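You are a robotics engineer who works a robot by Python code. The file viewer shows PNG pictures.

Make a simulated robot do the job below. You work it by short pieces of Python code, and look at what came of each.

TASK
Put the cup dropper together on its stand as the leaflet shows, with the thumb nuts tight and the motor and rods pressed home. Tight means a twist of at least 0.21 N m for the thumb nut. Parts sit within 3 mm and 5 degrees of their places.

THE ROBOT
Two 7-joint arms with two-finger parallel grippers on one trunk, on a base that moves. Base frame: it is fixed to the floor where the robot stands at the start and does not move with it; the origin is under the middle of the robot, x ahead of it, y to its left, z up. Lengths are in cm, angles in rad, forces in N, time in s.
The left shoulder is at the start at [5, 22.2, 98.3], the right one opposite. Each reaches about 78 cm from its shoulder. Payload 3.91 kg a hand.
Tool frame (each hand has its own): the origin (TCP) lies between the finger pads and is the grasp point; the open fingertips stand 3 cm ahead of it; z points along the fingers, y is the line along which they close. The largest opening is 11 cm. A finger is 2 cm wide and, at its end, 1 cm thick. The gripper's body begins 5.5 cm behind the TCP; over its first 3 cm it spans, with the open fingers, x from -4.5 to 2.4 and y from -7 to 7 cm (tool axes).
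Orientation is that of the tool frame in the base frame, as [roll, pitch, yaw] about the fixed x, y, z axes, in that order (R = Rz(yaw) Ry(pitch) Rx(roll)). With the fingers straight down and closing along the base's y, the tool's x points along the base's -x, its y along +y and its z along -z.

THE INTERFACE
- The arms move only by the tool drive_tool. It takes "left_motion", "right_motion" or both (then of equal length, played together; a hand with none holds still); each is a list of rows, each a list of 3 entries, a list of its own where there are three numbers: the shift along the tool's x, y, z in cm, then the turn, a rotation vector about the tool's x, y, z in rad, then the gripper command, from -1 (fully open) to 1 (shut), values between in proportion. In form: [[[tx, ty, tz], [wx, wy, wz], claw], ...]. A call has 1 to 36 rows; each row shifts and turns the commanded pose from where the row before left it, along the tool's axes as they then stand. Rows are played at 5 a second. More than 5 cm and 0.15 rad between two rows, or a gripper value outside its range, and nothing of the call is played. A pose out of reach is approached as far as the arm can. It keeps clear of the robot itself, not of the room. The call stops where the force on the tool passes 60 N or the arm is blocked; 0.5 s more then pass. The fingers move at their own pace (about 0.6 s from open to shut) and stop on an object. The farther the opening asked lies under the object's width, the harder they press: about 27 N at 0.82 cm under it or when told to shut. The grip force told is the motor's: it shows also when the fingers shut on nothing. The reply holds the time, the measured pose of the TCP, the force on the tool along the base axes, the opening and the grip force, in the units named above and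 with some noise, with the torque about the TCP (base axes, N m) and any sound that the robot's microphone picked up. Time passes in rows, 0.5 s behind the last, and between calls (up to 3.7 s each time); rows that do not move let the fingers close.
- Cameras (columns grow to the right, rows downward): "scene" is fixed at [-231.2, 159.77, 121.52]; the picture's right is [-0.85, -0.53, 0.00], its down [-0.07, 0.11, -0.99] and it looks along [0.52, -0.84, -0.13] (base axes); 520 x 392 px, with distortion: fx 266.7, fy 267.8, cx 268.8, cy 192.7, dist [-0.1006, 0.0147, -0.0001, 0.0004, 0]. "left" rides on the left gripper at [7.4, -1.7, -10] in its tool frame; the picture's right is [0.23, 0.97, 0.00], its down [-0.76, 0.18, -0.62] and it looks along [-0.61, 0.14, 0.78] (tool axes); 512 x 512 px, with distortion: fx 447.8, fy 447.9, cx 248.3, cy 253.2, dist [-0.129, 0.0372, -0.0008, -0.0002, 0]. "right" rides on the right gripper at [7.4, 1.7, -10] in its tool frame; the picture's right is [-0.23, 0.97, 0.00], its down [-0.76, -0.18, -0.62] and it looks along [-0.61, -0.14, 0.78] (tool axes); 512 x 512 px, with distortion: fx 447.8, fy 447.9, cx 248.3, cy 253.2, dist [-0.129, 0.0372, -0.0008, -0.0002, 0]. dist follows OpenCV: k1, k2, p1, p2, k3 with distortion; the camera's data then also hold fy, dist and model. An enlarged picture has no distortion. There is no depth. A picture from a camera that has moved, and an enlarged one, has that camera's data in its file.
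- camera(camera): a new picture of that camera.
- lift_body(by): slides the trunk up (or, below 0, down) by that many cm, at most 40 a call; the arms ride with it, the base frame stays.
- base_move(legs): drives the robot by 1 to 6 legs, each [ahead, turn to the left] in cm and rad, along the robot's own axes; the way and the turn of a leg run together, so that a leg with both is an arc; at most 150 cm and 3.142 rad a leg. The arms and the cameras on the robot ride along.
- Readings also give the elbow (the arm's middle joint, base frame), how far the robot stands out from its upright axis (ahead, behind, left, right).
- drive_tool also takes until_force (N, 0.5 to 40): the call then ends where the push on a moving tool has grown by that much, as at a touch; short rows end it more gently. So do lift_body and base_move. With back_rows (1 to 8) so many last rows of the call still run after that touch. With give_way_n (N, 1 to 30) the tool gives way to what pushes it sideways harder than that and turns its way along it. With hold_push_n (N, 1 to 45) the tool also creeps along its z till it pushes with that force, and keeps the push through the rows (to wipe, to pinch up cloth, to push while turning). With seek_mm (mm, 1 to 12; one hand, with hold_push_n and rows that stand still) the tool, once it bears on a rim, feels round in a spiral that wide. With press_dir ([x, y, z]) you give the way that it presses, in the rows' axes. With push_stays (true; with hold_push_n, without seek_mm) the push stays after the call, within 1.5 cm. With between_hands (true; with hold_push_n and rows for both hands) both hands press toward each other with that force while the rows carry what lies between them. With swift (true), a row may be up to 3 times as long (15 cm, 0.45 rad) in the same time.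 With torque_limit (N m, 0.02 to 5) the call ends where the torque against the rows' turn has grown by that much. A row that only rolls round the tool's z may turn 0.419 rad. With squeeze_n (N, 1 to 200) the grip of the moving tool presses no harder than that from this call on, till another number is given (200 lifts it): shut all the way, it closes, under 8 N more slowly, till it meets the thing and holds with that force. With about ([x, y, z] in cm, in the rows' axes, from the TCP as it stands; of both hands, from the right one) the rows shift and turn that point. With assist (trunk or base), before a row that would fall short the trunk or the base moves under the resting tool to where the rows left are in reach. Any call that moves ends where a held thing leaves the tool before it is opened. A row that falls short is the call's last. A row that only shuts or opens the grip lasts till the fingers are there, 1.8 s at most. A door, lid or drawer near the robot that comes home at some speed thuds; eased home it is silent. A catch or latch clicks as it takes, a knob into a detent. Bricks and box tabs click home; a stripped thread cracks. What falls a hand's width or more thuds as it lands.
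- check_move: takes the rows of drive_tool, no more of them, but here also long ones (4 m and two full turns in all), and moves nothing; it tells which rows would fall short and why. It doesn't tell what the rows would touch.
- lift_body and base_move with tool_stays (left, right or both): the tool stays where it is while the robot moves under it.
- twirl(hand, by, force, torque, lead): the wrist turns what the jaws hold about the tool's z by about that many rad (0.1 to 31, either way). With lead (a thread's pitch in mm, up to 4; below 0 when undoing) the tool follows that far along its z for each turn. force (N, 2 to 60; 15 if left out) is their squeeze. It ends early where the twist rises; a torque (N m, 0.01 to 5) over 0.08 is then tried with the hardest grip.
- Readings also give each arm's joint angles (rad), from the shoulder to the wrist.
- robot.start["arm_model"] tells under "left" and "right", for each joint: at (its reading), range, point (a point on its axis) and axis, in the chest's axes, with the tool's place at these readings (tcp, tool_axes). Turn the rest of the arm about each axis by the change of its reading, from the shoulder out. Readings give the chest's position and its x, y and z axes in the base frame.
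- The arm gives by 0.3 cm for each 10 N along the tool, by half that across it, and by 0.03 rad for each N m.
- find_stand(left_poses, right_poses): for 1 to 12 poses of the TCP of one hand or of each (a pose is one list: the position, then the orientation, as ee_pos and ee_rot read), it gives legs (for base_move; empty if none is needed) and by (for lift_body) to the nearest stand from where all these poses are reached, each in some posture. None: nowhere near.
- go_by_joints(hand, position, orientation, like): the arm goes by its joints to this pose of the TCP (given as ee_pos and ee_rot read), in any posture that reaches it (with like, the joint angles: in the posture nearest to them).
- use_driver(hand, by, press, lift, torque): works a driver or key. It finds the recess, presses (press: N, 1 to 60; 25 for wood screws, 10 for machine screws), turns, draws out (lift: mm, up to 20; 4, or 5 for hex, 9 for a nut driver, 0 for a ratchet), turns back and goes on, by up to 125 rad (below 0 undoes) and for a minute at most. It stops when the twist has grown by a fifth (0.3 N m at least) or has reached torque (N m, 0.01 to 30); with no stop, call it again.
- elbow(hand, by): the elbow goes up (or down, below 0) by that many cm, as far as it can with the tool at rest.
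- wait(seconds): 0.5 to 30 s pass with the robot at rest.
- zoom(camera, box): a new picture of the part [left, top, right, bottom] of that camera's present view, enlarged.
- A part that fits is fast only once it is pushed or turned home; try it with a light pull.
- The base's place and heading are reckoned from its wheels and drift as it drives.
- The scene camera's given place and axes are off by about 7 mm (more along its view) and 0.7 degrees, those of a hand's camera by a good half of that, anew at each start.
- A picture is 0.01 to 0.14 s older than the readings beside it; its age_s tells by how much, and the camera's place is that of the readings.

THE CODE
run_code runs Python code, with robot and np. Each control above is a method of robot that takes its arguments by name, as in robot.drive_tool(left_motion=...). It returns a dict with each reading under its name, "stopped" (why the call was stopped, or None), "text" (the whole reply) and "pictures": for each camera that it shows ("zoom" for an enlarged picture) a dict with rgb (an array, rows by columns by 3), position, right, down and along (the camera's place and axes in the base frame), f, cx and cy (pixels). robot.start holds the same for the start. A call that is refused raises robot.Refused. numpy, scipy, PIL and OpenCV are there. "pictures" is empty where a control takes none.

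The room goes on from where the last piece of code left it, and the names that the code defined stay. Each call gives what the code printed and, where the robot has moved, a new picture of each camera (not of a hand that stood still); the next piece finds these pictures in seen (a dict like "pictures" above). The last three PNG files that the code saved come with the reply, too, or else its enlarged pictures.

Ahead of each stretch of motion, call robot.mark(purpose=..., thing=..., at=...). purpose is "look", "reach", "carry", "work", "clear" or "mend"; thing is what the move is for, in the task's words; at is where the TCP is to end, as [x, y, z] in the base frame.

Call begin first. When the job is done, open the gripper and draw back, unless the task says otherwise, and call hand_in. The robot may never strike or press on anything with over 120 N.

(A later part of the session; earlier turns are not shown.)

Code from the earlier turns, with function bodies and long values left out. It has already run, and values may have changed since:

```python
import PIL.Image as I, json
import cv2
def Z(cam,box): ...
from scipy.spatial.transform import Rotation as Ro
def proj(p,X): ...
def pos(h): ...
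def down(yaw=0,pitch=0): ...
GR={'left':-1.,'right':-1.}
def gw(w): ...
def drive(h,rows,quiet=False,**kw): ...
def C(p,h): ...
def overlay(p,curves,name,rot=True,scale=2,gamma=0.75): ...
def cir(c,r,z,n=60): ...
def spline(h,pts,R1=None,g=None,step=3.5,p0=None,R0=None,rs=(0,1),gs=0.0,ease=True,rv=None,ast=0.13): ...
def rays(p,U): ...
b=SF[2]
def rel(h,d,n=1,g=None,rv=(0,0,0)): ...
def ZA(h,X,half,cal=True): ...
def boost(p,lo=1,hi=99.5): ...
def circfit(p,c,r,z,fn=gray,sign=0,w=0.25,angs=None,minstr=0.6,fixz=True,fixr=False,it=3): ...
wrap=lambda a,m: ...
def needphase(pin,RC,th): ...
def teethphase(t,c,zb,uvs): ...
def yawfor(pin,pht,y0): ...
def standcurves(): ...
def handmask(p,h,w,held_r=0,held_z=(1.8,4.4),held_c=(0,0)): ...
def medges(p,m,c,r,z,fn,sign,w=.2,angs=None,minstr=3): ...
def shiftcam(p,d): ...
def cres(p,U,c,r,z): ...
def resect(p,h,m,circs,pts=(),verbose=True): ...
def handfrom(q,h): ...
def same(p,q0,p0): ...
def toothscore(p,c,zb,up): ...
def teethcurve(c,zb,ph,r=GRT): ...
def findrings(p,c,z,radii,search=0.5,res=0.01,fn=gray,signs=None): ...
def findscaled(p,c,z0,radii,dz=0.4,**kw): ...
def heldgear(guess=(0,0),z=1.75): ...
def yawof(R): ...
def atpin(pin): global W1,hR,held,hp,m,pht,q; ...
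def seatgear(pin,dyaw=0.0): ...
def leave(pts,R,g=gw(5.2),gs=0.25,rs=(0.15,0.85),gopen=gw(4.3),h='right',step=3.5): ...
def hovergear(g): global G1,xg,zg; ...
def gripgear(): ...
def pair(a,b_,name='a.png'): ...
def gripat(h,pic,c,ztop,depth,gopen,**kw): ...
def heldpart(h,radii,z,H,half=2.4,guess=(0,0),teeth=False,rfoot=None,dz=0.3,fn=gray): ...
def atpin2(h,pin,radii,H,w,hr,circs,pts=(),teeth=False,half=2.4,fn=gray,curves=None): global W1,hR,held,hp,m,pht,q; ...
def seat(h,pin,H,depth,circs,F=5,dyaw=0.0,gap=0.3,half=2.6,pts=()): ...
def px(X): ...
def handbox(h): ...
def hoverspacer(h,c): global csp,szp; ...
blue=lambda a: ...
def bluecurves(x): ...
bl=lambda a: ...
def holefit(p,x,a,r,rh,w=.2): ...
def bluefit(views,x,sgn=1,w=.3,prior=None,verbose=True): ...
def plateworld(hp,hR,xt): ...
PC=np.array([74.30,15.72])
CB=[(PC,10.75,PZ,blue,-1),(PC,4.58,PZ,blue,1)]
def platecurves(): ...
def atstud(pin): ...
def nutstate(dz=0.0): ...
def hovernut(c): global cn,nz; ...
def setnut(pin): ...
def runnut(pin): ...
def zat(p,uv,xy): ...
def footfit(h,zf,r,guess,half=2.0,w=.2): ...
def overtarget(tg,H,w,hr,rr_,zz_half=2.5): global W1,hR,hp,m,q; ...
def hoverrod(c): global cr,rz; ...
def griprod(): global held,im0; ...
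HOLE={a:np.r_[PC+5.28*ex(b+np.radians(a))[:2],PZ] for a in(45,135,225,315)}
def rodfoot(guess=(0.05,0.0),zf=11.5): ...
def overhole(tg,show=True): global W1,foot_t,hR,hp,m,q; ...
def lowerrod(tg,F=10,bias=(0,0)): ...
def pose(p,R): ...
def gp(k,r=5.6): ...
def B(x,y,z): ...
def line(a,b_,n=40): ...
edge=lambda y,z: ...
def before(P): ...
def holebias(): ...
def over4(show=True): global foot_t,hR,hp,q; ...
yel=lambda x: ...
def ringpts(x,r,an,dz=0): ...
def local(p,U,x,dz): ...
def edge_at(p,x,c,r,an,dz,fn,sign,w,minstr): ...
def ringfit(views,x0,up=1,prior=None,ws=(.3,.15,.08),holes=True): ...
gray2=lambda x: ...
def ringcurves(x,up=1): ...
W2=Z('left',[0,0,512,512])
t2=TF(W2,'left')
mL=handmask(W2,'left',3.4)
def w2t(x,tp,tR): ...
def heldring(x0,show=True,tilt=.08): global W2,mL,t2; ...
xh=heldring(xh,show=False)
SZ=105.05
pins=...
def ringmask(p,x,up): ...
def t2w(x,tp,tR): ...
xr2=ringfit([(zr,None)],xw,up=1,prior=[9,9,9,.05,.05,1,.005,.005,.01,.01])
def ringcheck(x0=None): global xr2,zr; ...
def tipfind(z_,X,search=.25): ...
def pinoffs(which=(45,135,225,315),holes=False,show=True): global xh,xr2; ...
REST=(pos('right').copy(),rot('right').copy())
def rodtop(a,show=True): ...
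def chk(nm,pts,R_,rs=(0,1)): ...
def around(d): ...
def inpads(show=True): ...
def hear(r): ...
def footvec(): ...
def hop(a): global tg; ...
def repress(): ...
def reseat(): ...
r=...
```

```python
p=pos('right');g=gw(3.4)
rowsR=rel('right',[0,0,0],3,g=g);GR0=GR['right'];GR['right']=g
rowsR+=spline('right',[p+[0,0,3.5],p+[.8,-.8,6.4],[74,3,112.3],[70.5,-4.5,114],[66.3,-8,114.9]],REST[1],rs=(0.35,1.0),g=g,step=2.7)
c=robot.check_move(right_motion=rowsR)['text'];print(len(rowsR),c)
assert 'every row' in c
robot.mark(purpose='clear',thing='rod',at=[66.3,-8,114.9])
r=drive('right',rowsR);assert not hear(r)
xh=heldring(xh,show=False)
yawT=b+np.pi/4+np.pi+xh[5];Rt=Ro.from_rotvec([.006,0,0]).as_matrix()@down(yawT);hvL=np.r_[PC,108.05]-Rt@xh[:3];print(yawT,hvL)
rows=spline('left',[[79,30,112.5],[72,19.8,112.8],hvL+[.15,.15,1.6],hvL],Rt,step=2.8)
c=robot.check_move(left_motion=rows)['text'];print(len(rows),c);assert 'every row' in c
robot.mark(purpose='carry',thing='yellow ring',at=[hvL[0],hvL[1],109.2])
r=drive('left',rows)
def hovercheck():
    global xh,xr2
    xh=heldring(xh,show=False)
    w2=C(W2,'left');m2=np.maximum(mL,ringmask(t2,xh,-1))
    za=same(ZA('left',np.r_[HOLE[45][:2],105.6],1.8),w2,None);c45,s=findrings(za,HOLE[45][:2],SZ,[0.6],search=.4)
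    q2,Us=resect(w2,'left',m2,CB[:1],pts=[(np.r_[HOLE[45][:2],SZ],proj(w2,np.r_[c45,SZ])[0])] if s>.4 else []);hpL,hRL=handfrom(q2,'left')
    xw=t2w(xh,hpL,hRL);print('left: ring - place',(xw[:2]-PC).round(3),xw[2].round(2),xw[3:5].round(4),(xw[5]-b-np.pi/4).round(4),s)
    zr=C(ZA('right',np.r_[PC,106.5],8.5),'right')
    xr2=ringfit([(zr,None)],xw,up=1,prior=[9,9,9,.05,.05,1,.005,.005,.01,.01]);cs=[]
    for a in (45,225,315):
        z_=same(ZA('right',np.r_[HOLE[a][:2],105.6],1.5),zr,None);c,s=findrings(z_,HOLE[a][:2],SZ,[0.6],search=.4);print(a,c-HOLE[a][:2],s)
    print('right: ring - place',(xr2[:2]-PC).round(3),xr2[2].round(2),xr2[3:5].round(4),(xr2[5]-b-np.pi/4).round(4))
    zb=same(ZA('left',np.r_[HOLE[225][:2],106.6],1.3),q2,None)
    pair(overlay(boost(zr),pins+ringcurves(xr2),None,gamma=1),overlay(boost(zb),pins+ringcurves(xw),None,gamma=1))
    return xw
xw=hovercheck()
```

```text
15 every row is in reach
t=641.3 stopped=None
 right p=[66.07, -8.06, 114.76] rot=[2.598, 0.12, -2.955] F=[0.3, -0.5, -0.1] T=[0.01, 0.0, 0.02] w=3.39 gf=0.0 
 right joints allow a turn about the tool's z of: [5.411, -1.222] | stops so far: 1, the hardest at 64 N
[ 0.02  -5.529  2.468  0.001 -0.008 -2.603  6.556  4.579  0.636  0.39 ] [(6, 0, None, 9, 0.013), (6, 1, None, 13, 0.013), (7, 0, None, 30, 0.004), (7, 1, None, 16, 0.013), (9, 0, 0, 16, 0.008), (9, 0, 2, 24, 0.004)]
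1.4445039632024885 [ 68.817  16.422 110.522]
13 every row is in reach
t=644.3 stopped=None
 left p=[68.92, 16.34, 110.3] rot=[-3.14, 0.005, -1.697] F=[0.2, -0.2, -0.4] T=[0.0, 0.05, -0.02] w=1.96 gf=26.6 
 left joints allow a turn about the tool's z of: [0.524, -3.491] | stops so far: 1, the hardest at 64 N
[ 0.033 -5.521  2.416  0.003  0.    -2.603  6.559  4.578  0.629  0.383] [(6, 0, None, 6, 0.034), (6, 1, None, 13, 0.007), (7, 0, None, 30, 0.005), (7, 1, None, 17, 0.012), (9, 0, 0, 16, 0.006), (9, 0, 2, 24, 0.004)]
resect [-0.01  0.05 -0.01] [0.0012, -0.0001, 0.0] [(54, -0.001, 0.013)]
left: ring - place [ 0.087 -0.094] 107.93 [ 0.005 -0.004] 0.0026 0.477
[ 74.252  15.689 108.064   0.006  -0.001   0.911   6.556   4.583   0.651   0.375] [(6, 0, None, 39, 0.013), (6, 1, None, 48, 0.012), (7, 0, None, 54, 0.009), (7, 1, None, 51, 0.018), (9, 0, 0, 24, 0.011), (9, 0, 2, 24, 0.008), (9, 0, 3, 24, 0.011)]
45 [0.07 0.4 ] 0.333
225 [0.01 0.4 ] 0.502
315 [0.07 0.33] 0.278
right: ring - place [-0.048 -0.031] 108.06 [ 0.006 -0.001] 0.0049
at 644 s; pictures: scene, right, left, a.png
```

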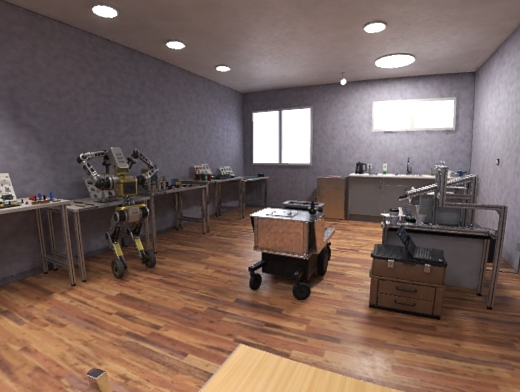

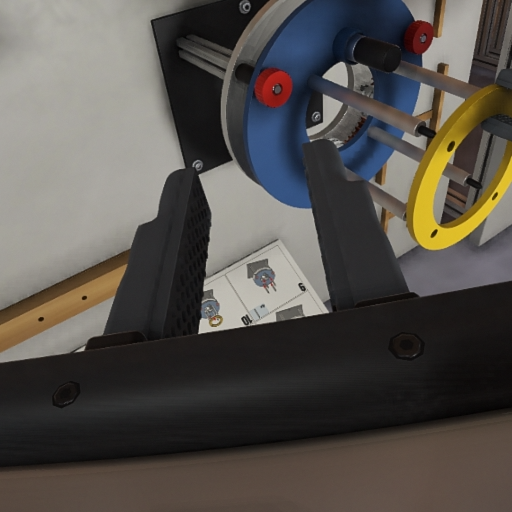

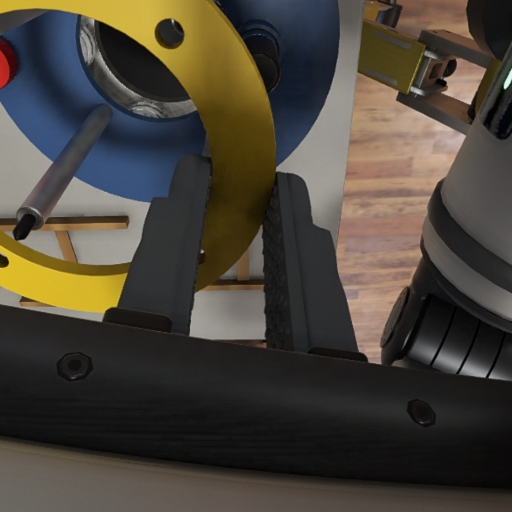

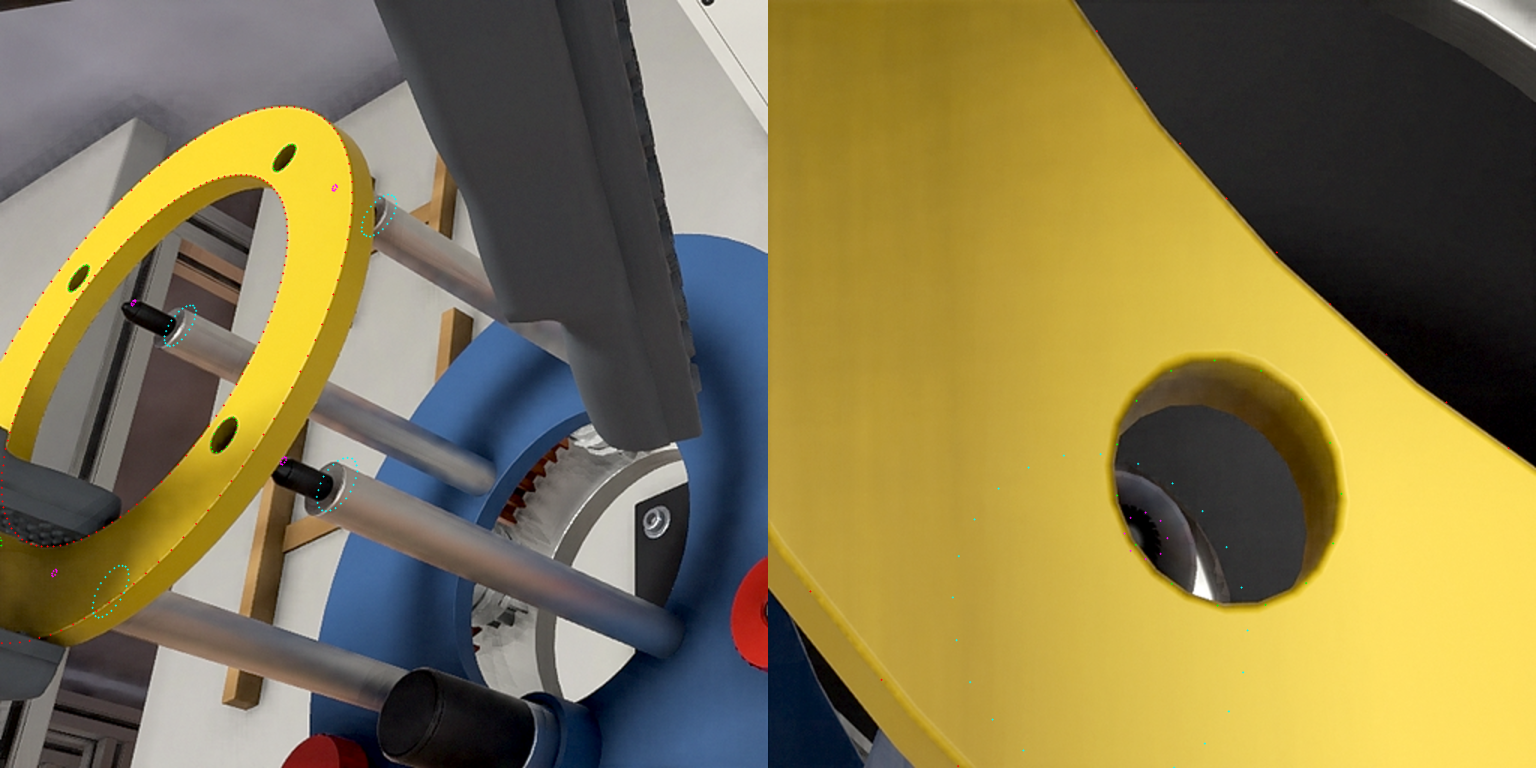

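```python
r=drive('left',rel('left',[-.09,.07,-.55],1,rv=(-.003,0,-.003))+rel('left',[0,0,-.42],2),until_force=2)
xw=hovercheck()
```

```text
t=645.3 stopped=None
 left p=[68.75, 16.43, 109.44] rot=[-3.14, 0.005, -1.697] F=[0.1, 0.8, -0.6] T=[-0.02, 0.04, 0.03] w=1.96 gf=26.8 
 left joints allow a turn about the tool's z of: [0.698, -0.698] | stops so far: 1, the hardest at 64 N
[ 0.03  -5.523  2.423  0.007  0.002 -2.603  6.561  4.579  0.634  0.379] [(6, 0, None, 7, 0.016), (6, 1, None, 13, 0.006), (7, 0, None, 30, 0.005), (7, 1, None, 16, 0.023), (9, 0, 0, 16, 0.006), (9, 0, 2, 24, 0.005)]
resect [-0.13 -0.02 -0.03] [0.0004, 0.0016, -0.0001] [(50, -0.002, 0.019)]
left: ring - place [-0.01   0.047] 107.02 [ 0.    -0.006] 0.0011 0.582
[ 74.134  15.74  107.189   0.006  -0.001   0.909   6.554   4.586   0.655   0.371] [(6, 0, None, 43, 0.016), (6, 1, None, 48, 0.014), (7, 0, None, 54, 0.011), (7, 1, None, 51, 0.026), (9, 0, 0, 24, 0.011), (9, 0, 1, 24, 0.009), (9, 0, 2, 24, 0.008), (9, 0, 3, 24, 0.009)]
45 [0.06 0.4 ] 0.35
225 [0.01 0.4 ] 0.621
315 [-0.4  -0.28] 0.281
right: ring - place [-0.166  0.02 ] 107.19 [ 0.006 -0.001] 0.0034
at 645 s; pictures: scene, left, a.png
```

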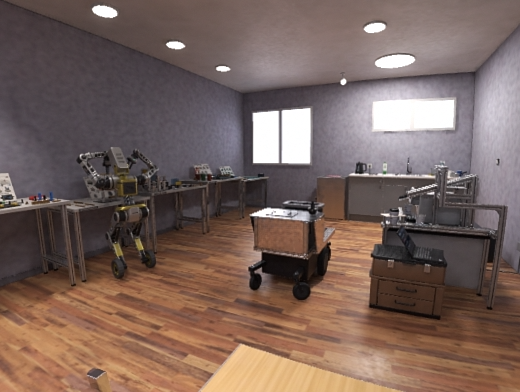

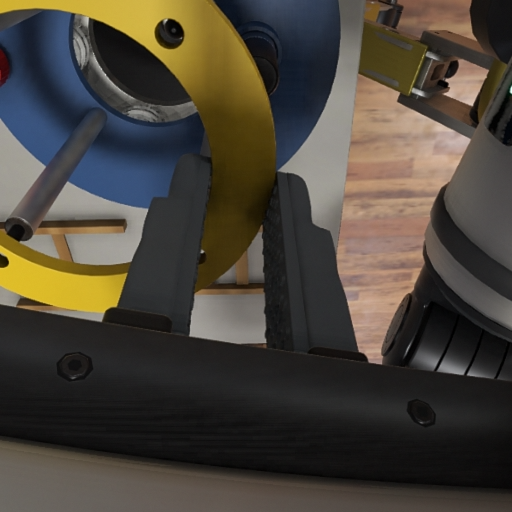

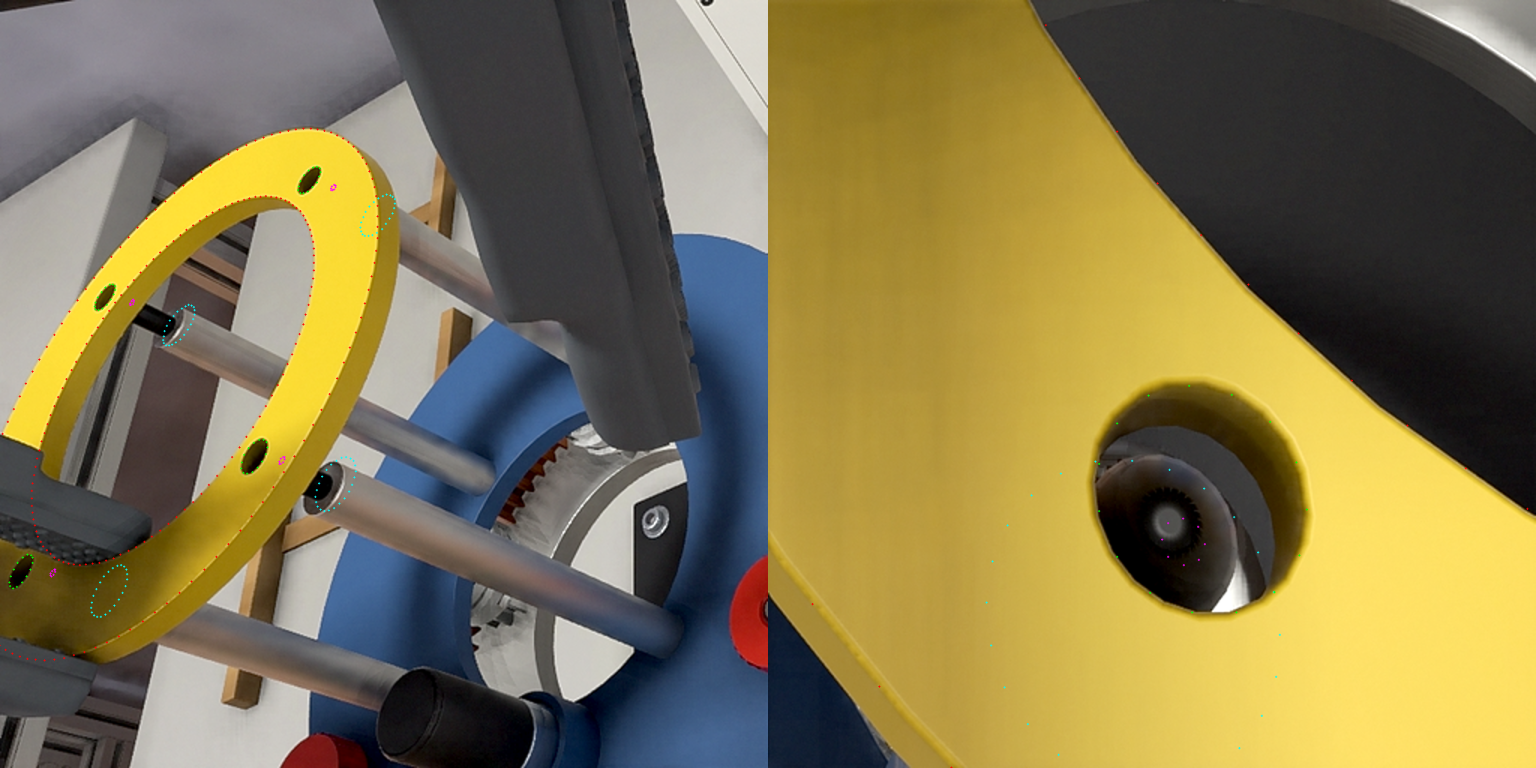

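```python
def relcheck():
    global xh,xr2
    xh=heldring(xh,show=False);w2=C(W2,'left');tp,tR_=handfrom(w2,'left');xw=t2w(xh,tp,tR_)
    def hole(x,a): return 5.28*np.array([np.cos(x[5]+np.radians(a-45)),np.sin(x[5]+np.radians(a-45))])
    def inring(z_,uv,x):
        Rr_=Ro.from_rotvec([x[3],x[4],0]).as_matrix();return (z_['position']-x[:3])@Rr_,rays(z_,np.array([uv]))[0]@Rr_
    zr=C(ZA('right',np.r_[PC,xw[2]],8.5),'right');xr2=ringfit([(zr,None)],xw,up=1,prior=[9,9,9,.01,.01,1,.005,.005,.01,.01])
    dr=xr2[:3]-xw[:3];ims=[];Ry={}
    for h,a,ref,x,sh in(('left',45,w2,xw,0*dr),('right',45,zr,xr2,dr),('right',225,zr,xr2,dr)):
        X=np.r_[HOLE[a][:2],SZ]+sh;z_=same(ZA(h,X,1.2),ref,None)
        c,s=findrings(z_,X[:2],X[2],[.57,.3],search=.45);az=np.arctan2(*(z_['position'][:2]-c)[::-1])
        y,e,n=circfit(z_,c,.3,X[2],w=.1,angs=az+np.radians(np.arange(-80,81,5.)),minstr=.3,fixr=True,it=2,sign=1)
        Ry[h,a]=inring(z_,proj(z_,np.r_[y[:2],X[2]])[0],x)
        ims.append(cv2.resize(overlay(boost(z_),[(cir(y[:2],.6,X[2],30),(0,255,0)),(cir(y[:2],.3,X[2],16),(255,0,0))],None,gamma=1),(512,512)))
    o,d=Ry['left',45];o2,d2=Ry['right',45];t_=np.linalg.lstsq(np.c_[d,-d2],o2-o,rcond=None)[0];A_,B_=o+d*t_[0],o2+d2*t_[1]
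    print('shoulder 45 in ring frame',A_.round(3),B_.round(3),'pin - hole',((A_+B_)[:2]/2-hole(xw,45)).round(3))
    X=np.r_[HOLE[225][:2],106.47];z_=same(ZA('left',X,.8),w2,None);im=np.asarray(z_['rgb']).astype('float32').mean(2)
    sc=z_['f']/np.linalg.norm(X-z_['position']);dog=cv2.GaussianBlur(im,(0,0),.03*sc)-cv2.GaussianBlur(im,(0,0),.07*sc);u0=proj(z_,X)[0]
    vv,uu=np.mgrid[0:512,0:512];dog[np.hypot(uu-u0[0],vv-u0[1])>.17*sc]=-99;v,u=np.unravel_index(np.argmax(dog),dog.shape)
    o,d=inring(z_,[u,v],xw);o2,d2=Ry['right',225];o2=o2+[0,0,1.42];t_=np.linalg.lstsq(np.c_[d,-d2],o2-o,rcond=None)[0];A_,B_=o+d*t_[0],o2+d2*t_[1]
    print('tip 225 in ring frame',A_.round(3),B_.round(3),'pin - hole',((A_+B_)[:2]/2-hole(xw,225)).round(3),'left only',(A_[:2]-hole(xw,225)).round(3))
    i4=np.ascontiguousarray(np.asarray(boost(z_)['rgb']).astype('uint8'));cv2.circle(i4,(int(u),int(v)),3,(255,0,0),-1);ims.append(i4[::-1,::-1])
    I.fromarray(np.vstack([np.hstack(ims[:2]),np.hstack(ims[2:])])).save('a.png')
relcheck()
```

```text
[ 0.024 -5.524  2.437  0.006 -0.    -2.604  6.563  4.58   0.631  0.379] [(6, 0, None, 7, 0.021), (6, 1, None, 13, 0.007), (7, 0, None, 30, 0.005), (7, 1, None, 17, 0.019), (9, 0, 0, 16, 0.005), (9, 0, 2, 24, 0.005)]
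[ 74.122  15.72  107.202   0.006  -0.001   0.91    6.558   4.585   0.65    0.374] [(6, 0, None, 43, 0.014), (6, 1, None, 48, 0.008), (7, 0, None, 54, 0.012), (7, 1, None, 52, 0.019), (9, 0, 0, 24, 0.019), (9, 0, 1, 24, 0.01), (9, 0, 2, 24, 0.01), (9, 0, 3, 24, 0.014)]
shoulder 45 in ring frame [ 3.245  4.168 -1.908] [ 3.265  4.16  -1.903] pin - hole [0.004 0.003]
tip 225 in ring frame [-3.327 -4.181 -0.377] [-3.287 -4.2   -0.376] pin - hole [-0.056 -0.029] left only [-0.076 -0.02 ]
at 645 s; pictures: a.png
```

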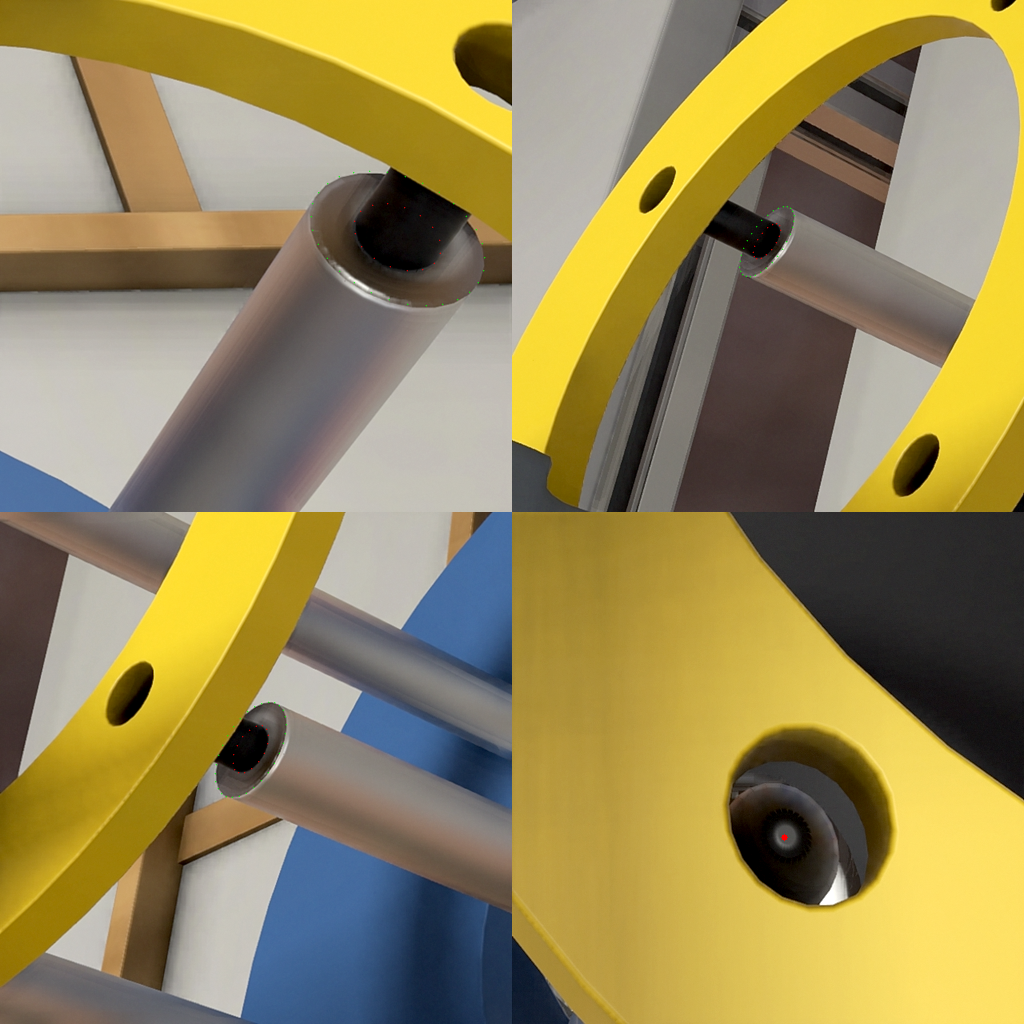

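```python
robot.mark(purpose='clear',thing='yellow ring',at=[68.75,16.4,109.4])
r=drive('left',rel('left',[0,0,0],3,g=gw(3.3)));print(hear(r))
zr=C(ZA('right',np.r_[PC,105.5],8.5),'right')
L_=C(Z('left',[0,0,330,330]),'left')
pair(overlay(boost(zr),[],None,gamma=1),overlay(boost(L_),[],None,gamma=1))
```

```text
t=646.2 stopped=None
 left p=[68.75, 16.44, 109.44] rot=[-3.14, 0.005, -1.697] F=[-0.6, 0.2, 0.2] T=[0.02, 0.0, -0.01] w=3.24 gf=0.1 
 left joints allow a turn about the tool's z of: [0.698, -0.698] | stops so far: 1, the hardest at 64 N
[]
at 646 s; pictures: scene, left, a.png
```

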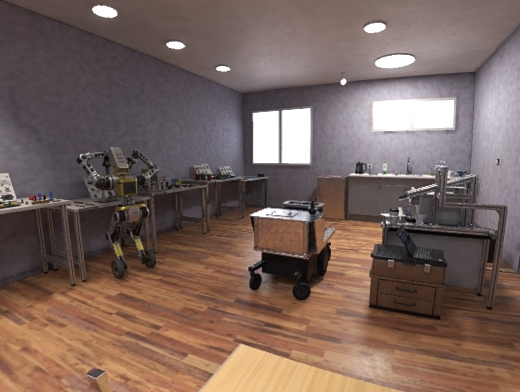

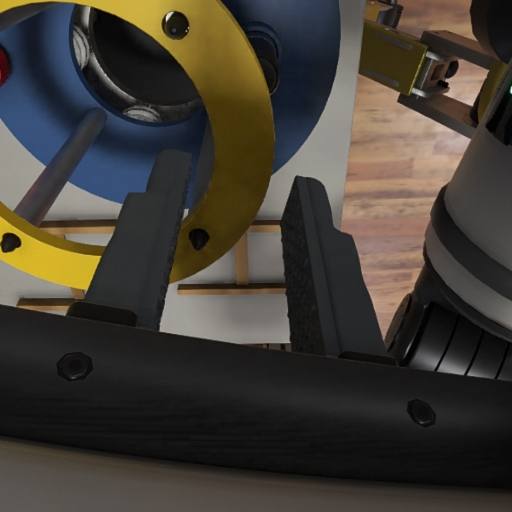

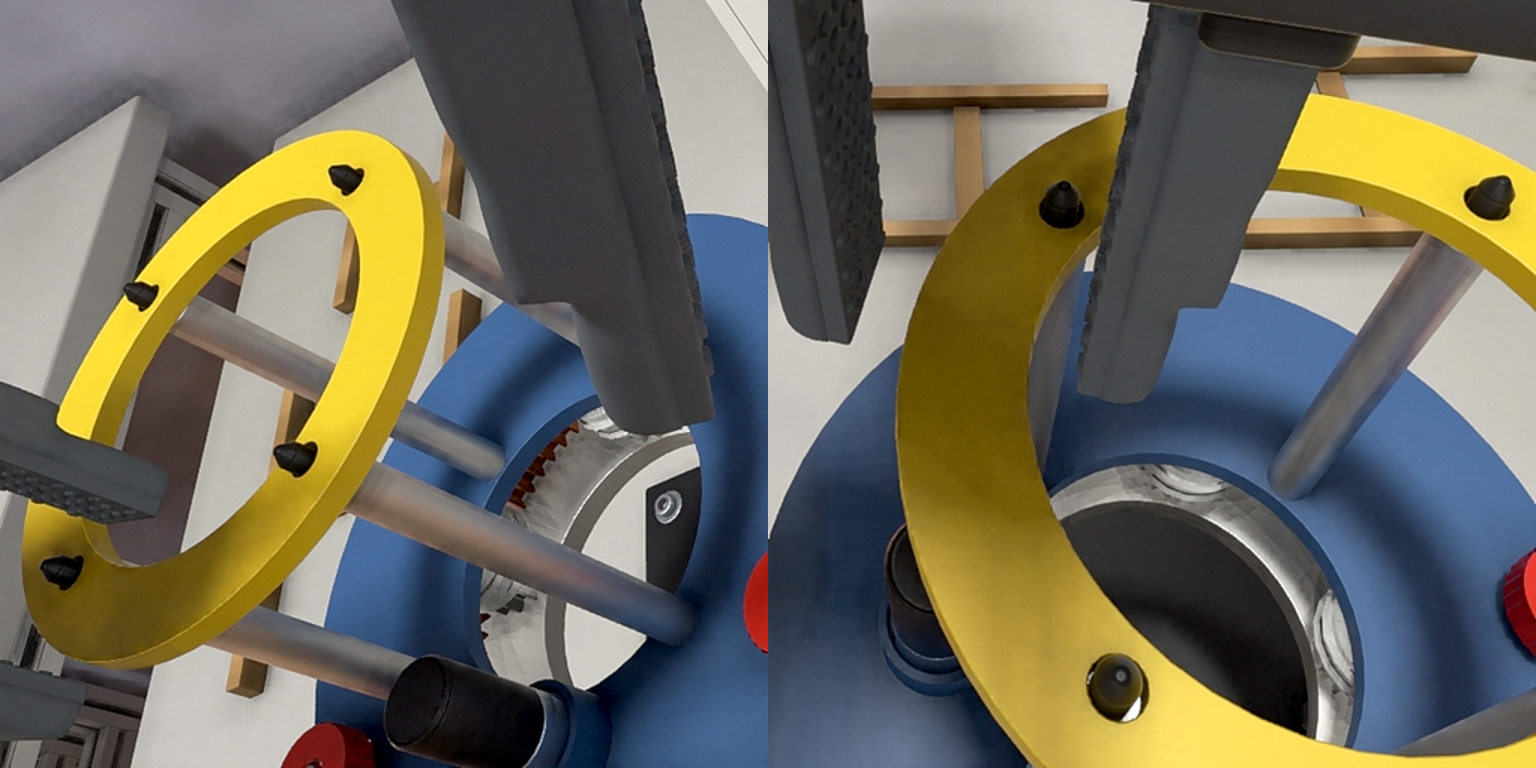

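```python
p=pos('left')
rows=spline('left',[p+[0,0,3.5],[71.5,21,114.5],[78,31,114.5],[83,39,113]],None,g=gw(6),gs=.35,step=2.8)
c=robot.check_move(left_motion=rows)['text'];print(c);assert 'every row' in c
robot.mark(purpose='clear',thing='yellow ring',at=[83,39,113])
r=drive('left',rows);print(hear(r))
W=Z('right',[0,0,512,512]);w0=C(W,'right')
zr=same(ZA('right',np.r_[PC,105.5],8.5),w0,None)
x=ringfit([(zr,None)],np.r_[PC,105.8,0,0,b+np.pi/4,6.555,4.585,.64,.38],up=1,prior=[9,9,9,.05,.05,.001,.005,.005,.01,.01],holes=False)
Rr_=Ro.from_rotvec([x[3],x[4],0]).as_matrix()
for a in HOLE:
    X=np.r_[HOLE[a][:2]+x[:2]-PC,x[2]+.8];z_=same(ZA('right',X-[0,0,.3],1.2),w0,None);uv,_,s=tipfind(z_,X,.3)
    o=(z_['position']-x[:3])@Rr_;d=rays(z_,np.array([uv]))[0]@Rr_;hc=HOLE[a][:2]-PC;t_=((hc-o[:2])@d[:2])/(d[:2]@d[:2]);print(a,'tip over ring',(o+d*t_)[2].round(2),round(s,2))
zz=Z('right',[215,0,512,297]);s2=Z('scene',[80,158,120,198])
pair(overlay(boost(zz),[],None,gamma=1),overlay(boost(s2),[],None,rot=False,gamma=1)[:, :784] if False else cv2.resize(np.asarray(boost(s2)['rgb']).astype('uint8'),(1024,1024)))
```

```text
every row is in reach
t=649.0 stopped=None
 left p=[83.03, 39.09, 112.8] rot=[-3.141, 0.003, -1.695] F=[-0.9, -0.9, 0.2] T=[-0.03, -0.02, 0.01] w=5.95 gf=0.0 
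 left joints allow a turn about the tool's z of: [1.92, -4.189] | stops so far: 1, the hardest at 64 N
[]
[ 74.137  15.738 106.021  -0.002  -0.      0.906   6.554   4.585   0.655   0.38 ] [(6, 0, None, 67, 0.011), (6, 1, None, 52, 0.011), (7, 0, None, 52, 0.011), (7, 1, None, 66, 0.02)]
45 tip over ring 0.71 0.79
135 tip over ring 0.72 0.82
225 tip over ring 0.74 0.83
315 tip over ring 0.71 0.84
at 649 s; pictures: scene, left, a.png
```

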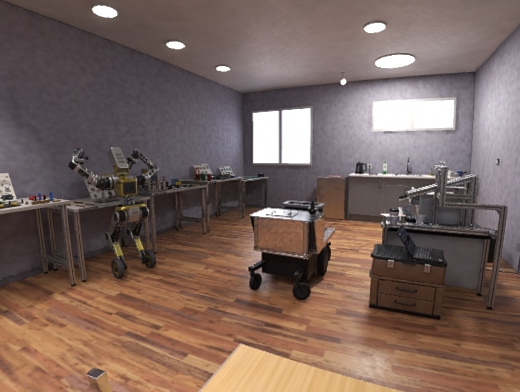

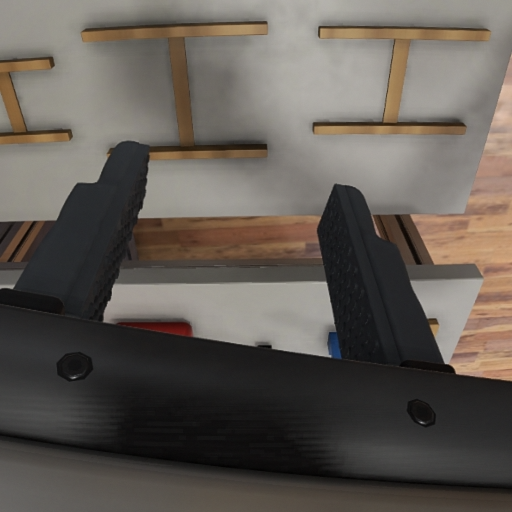

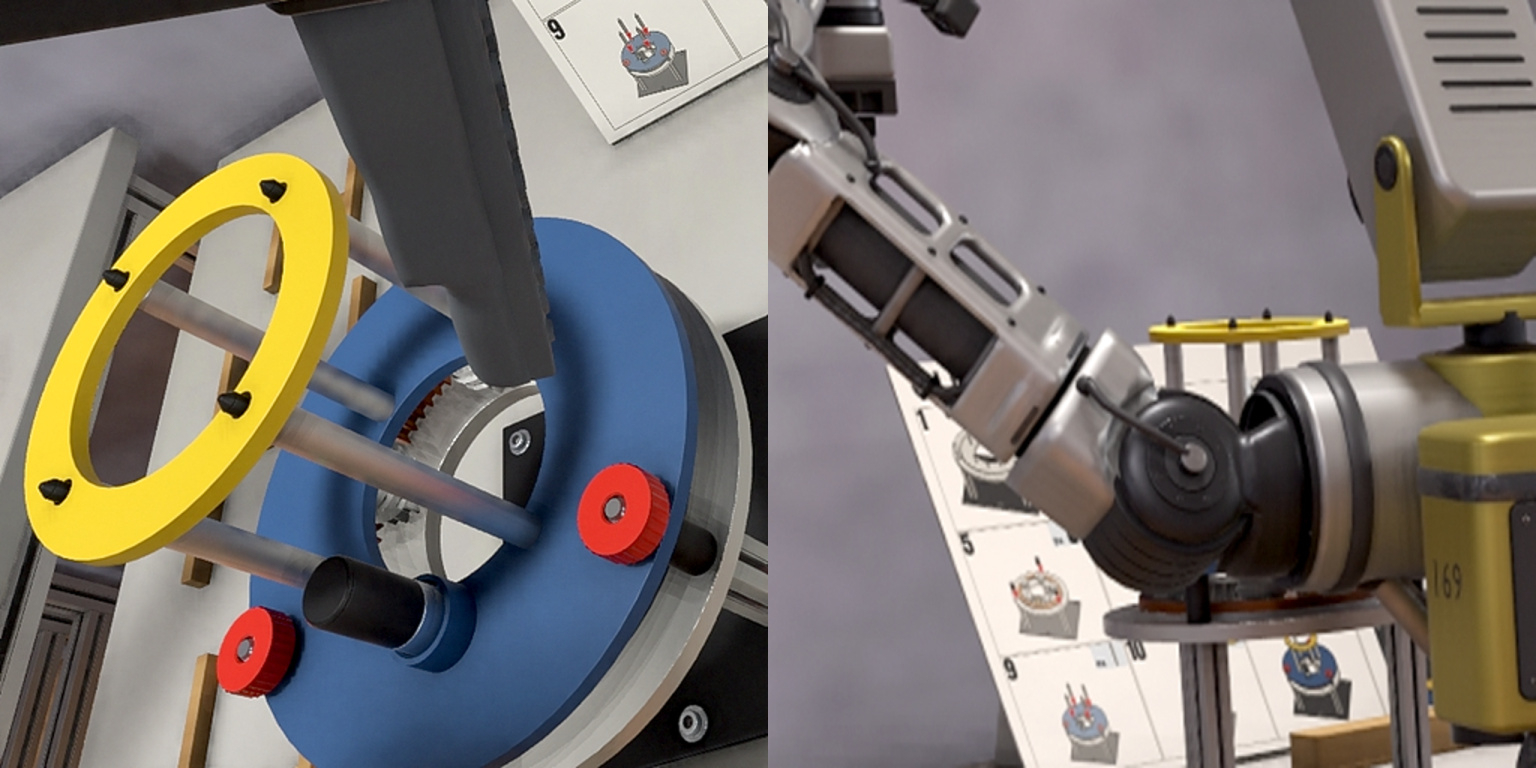

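Request:
hand_in()

```text
Handed in.
```

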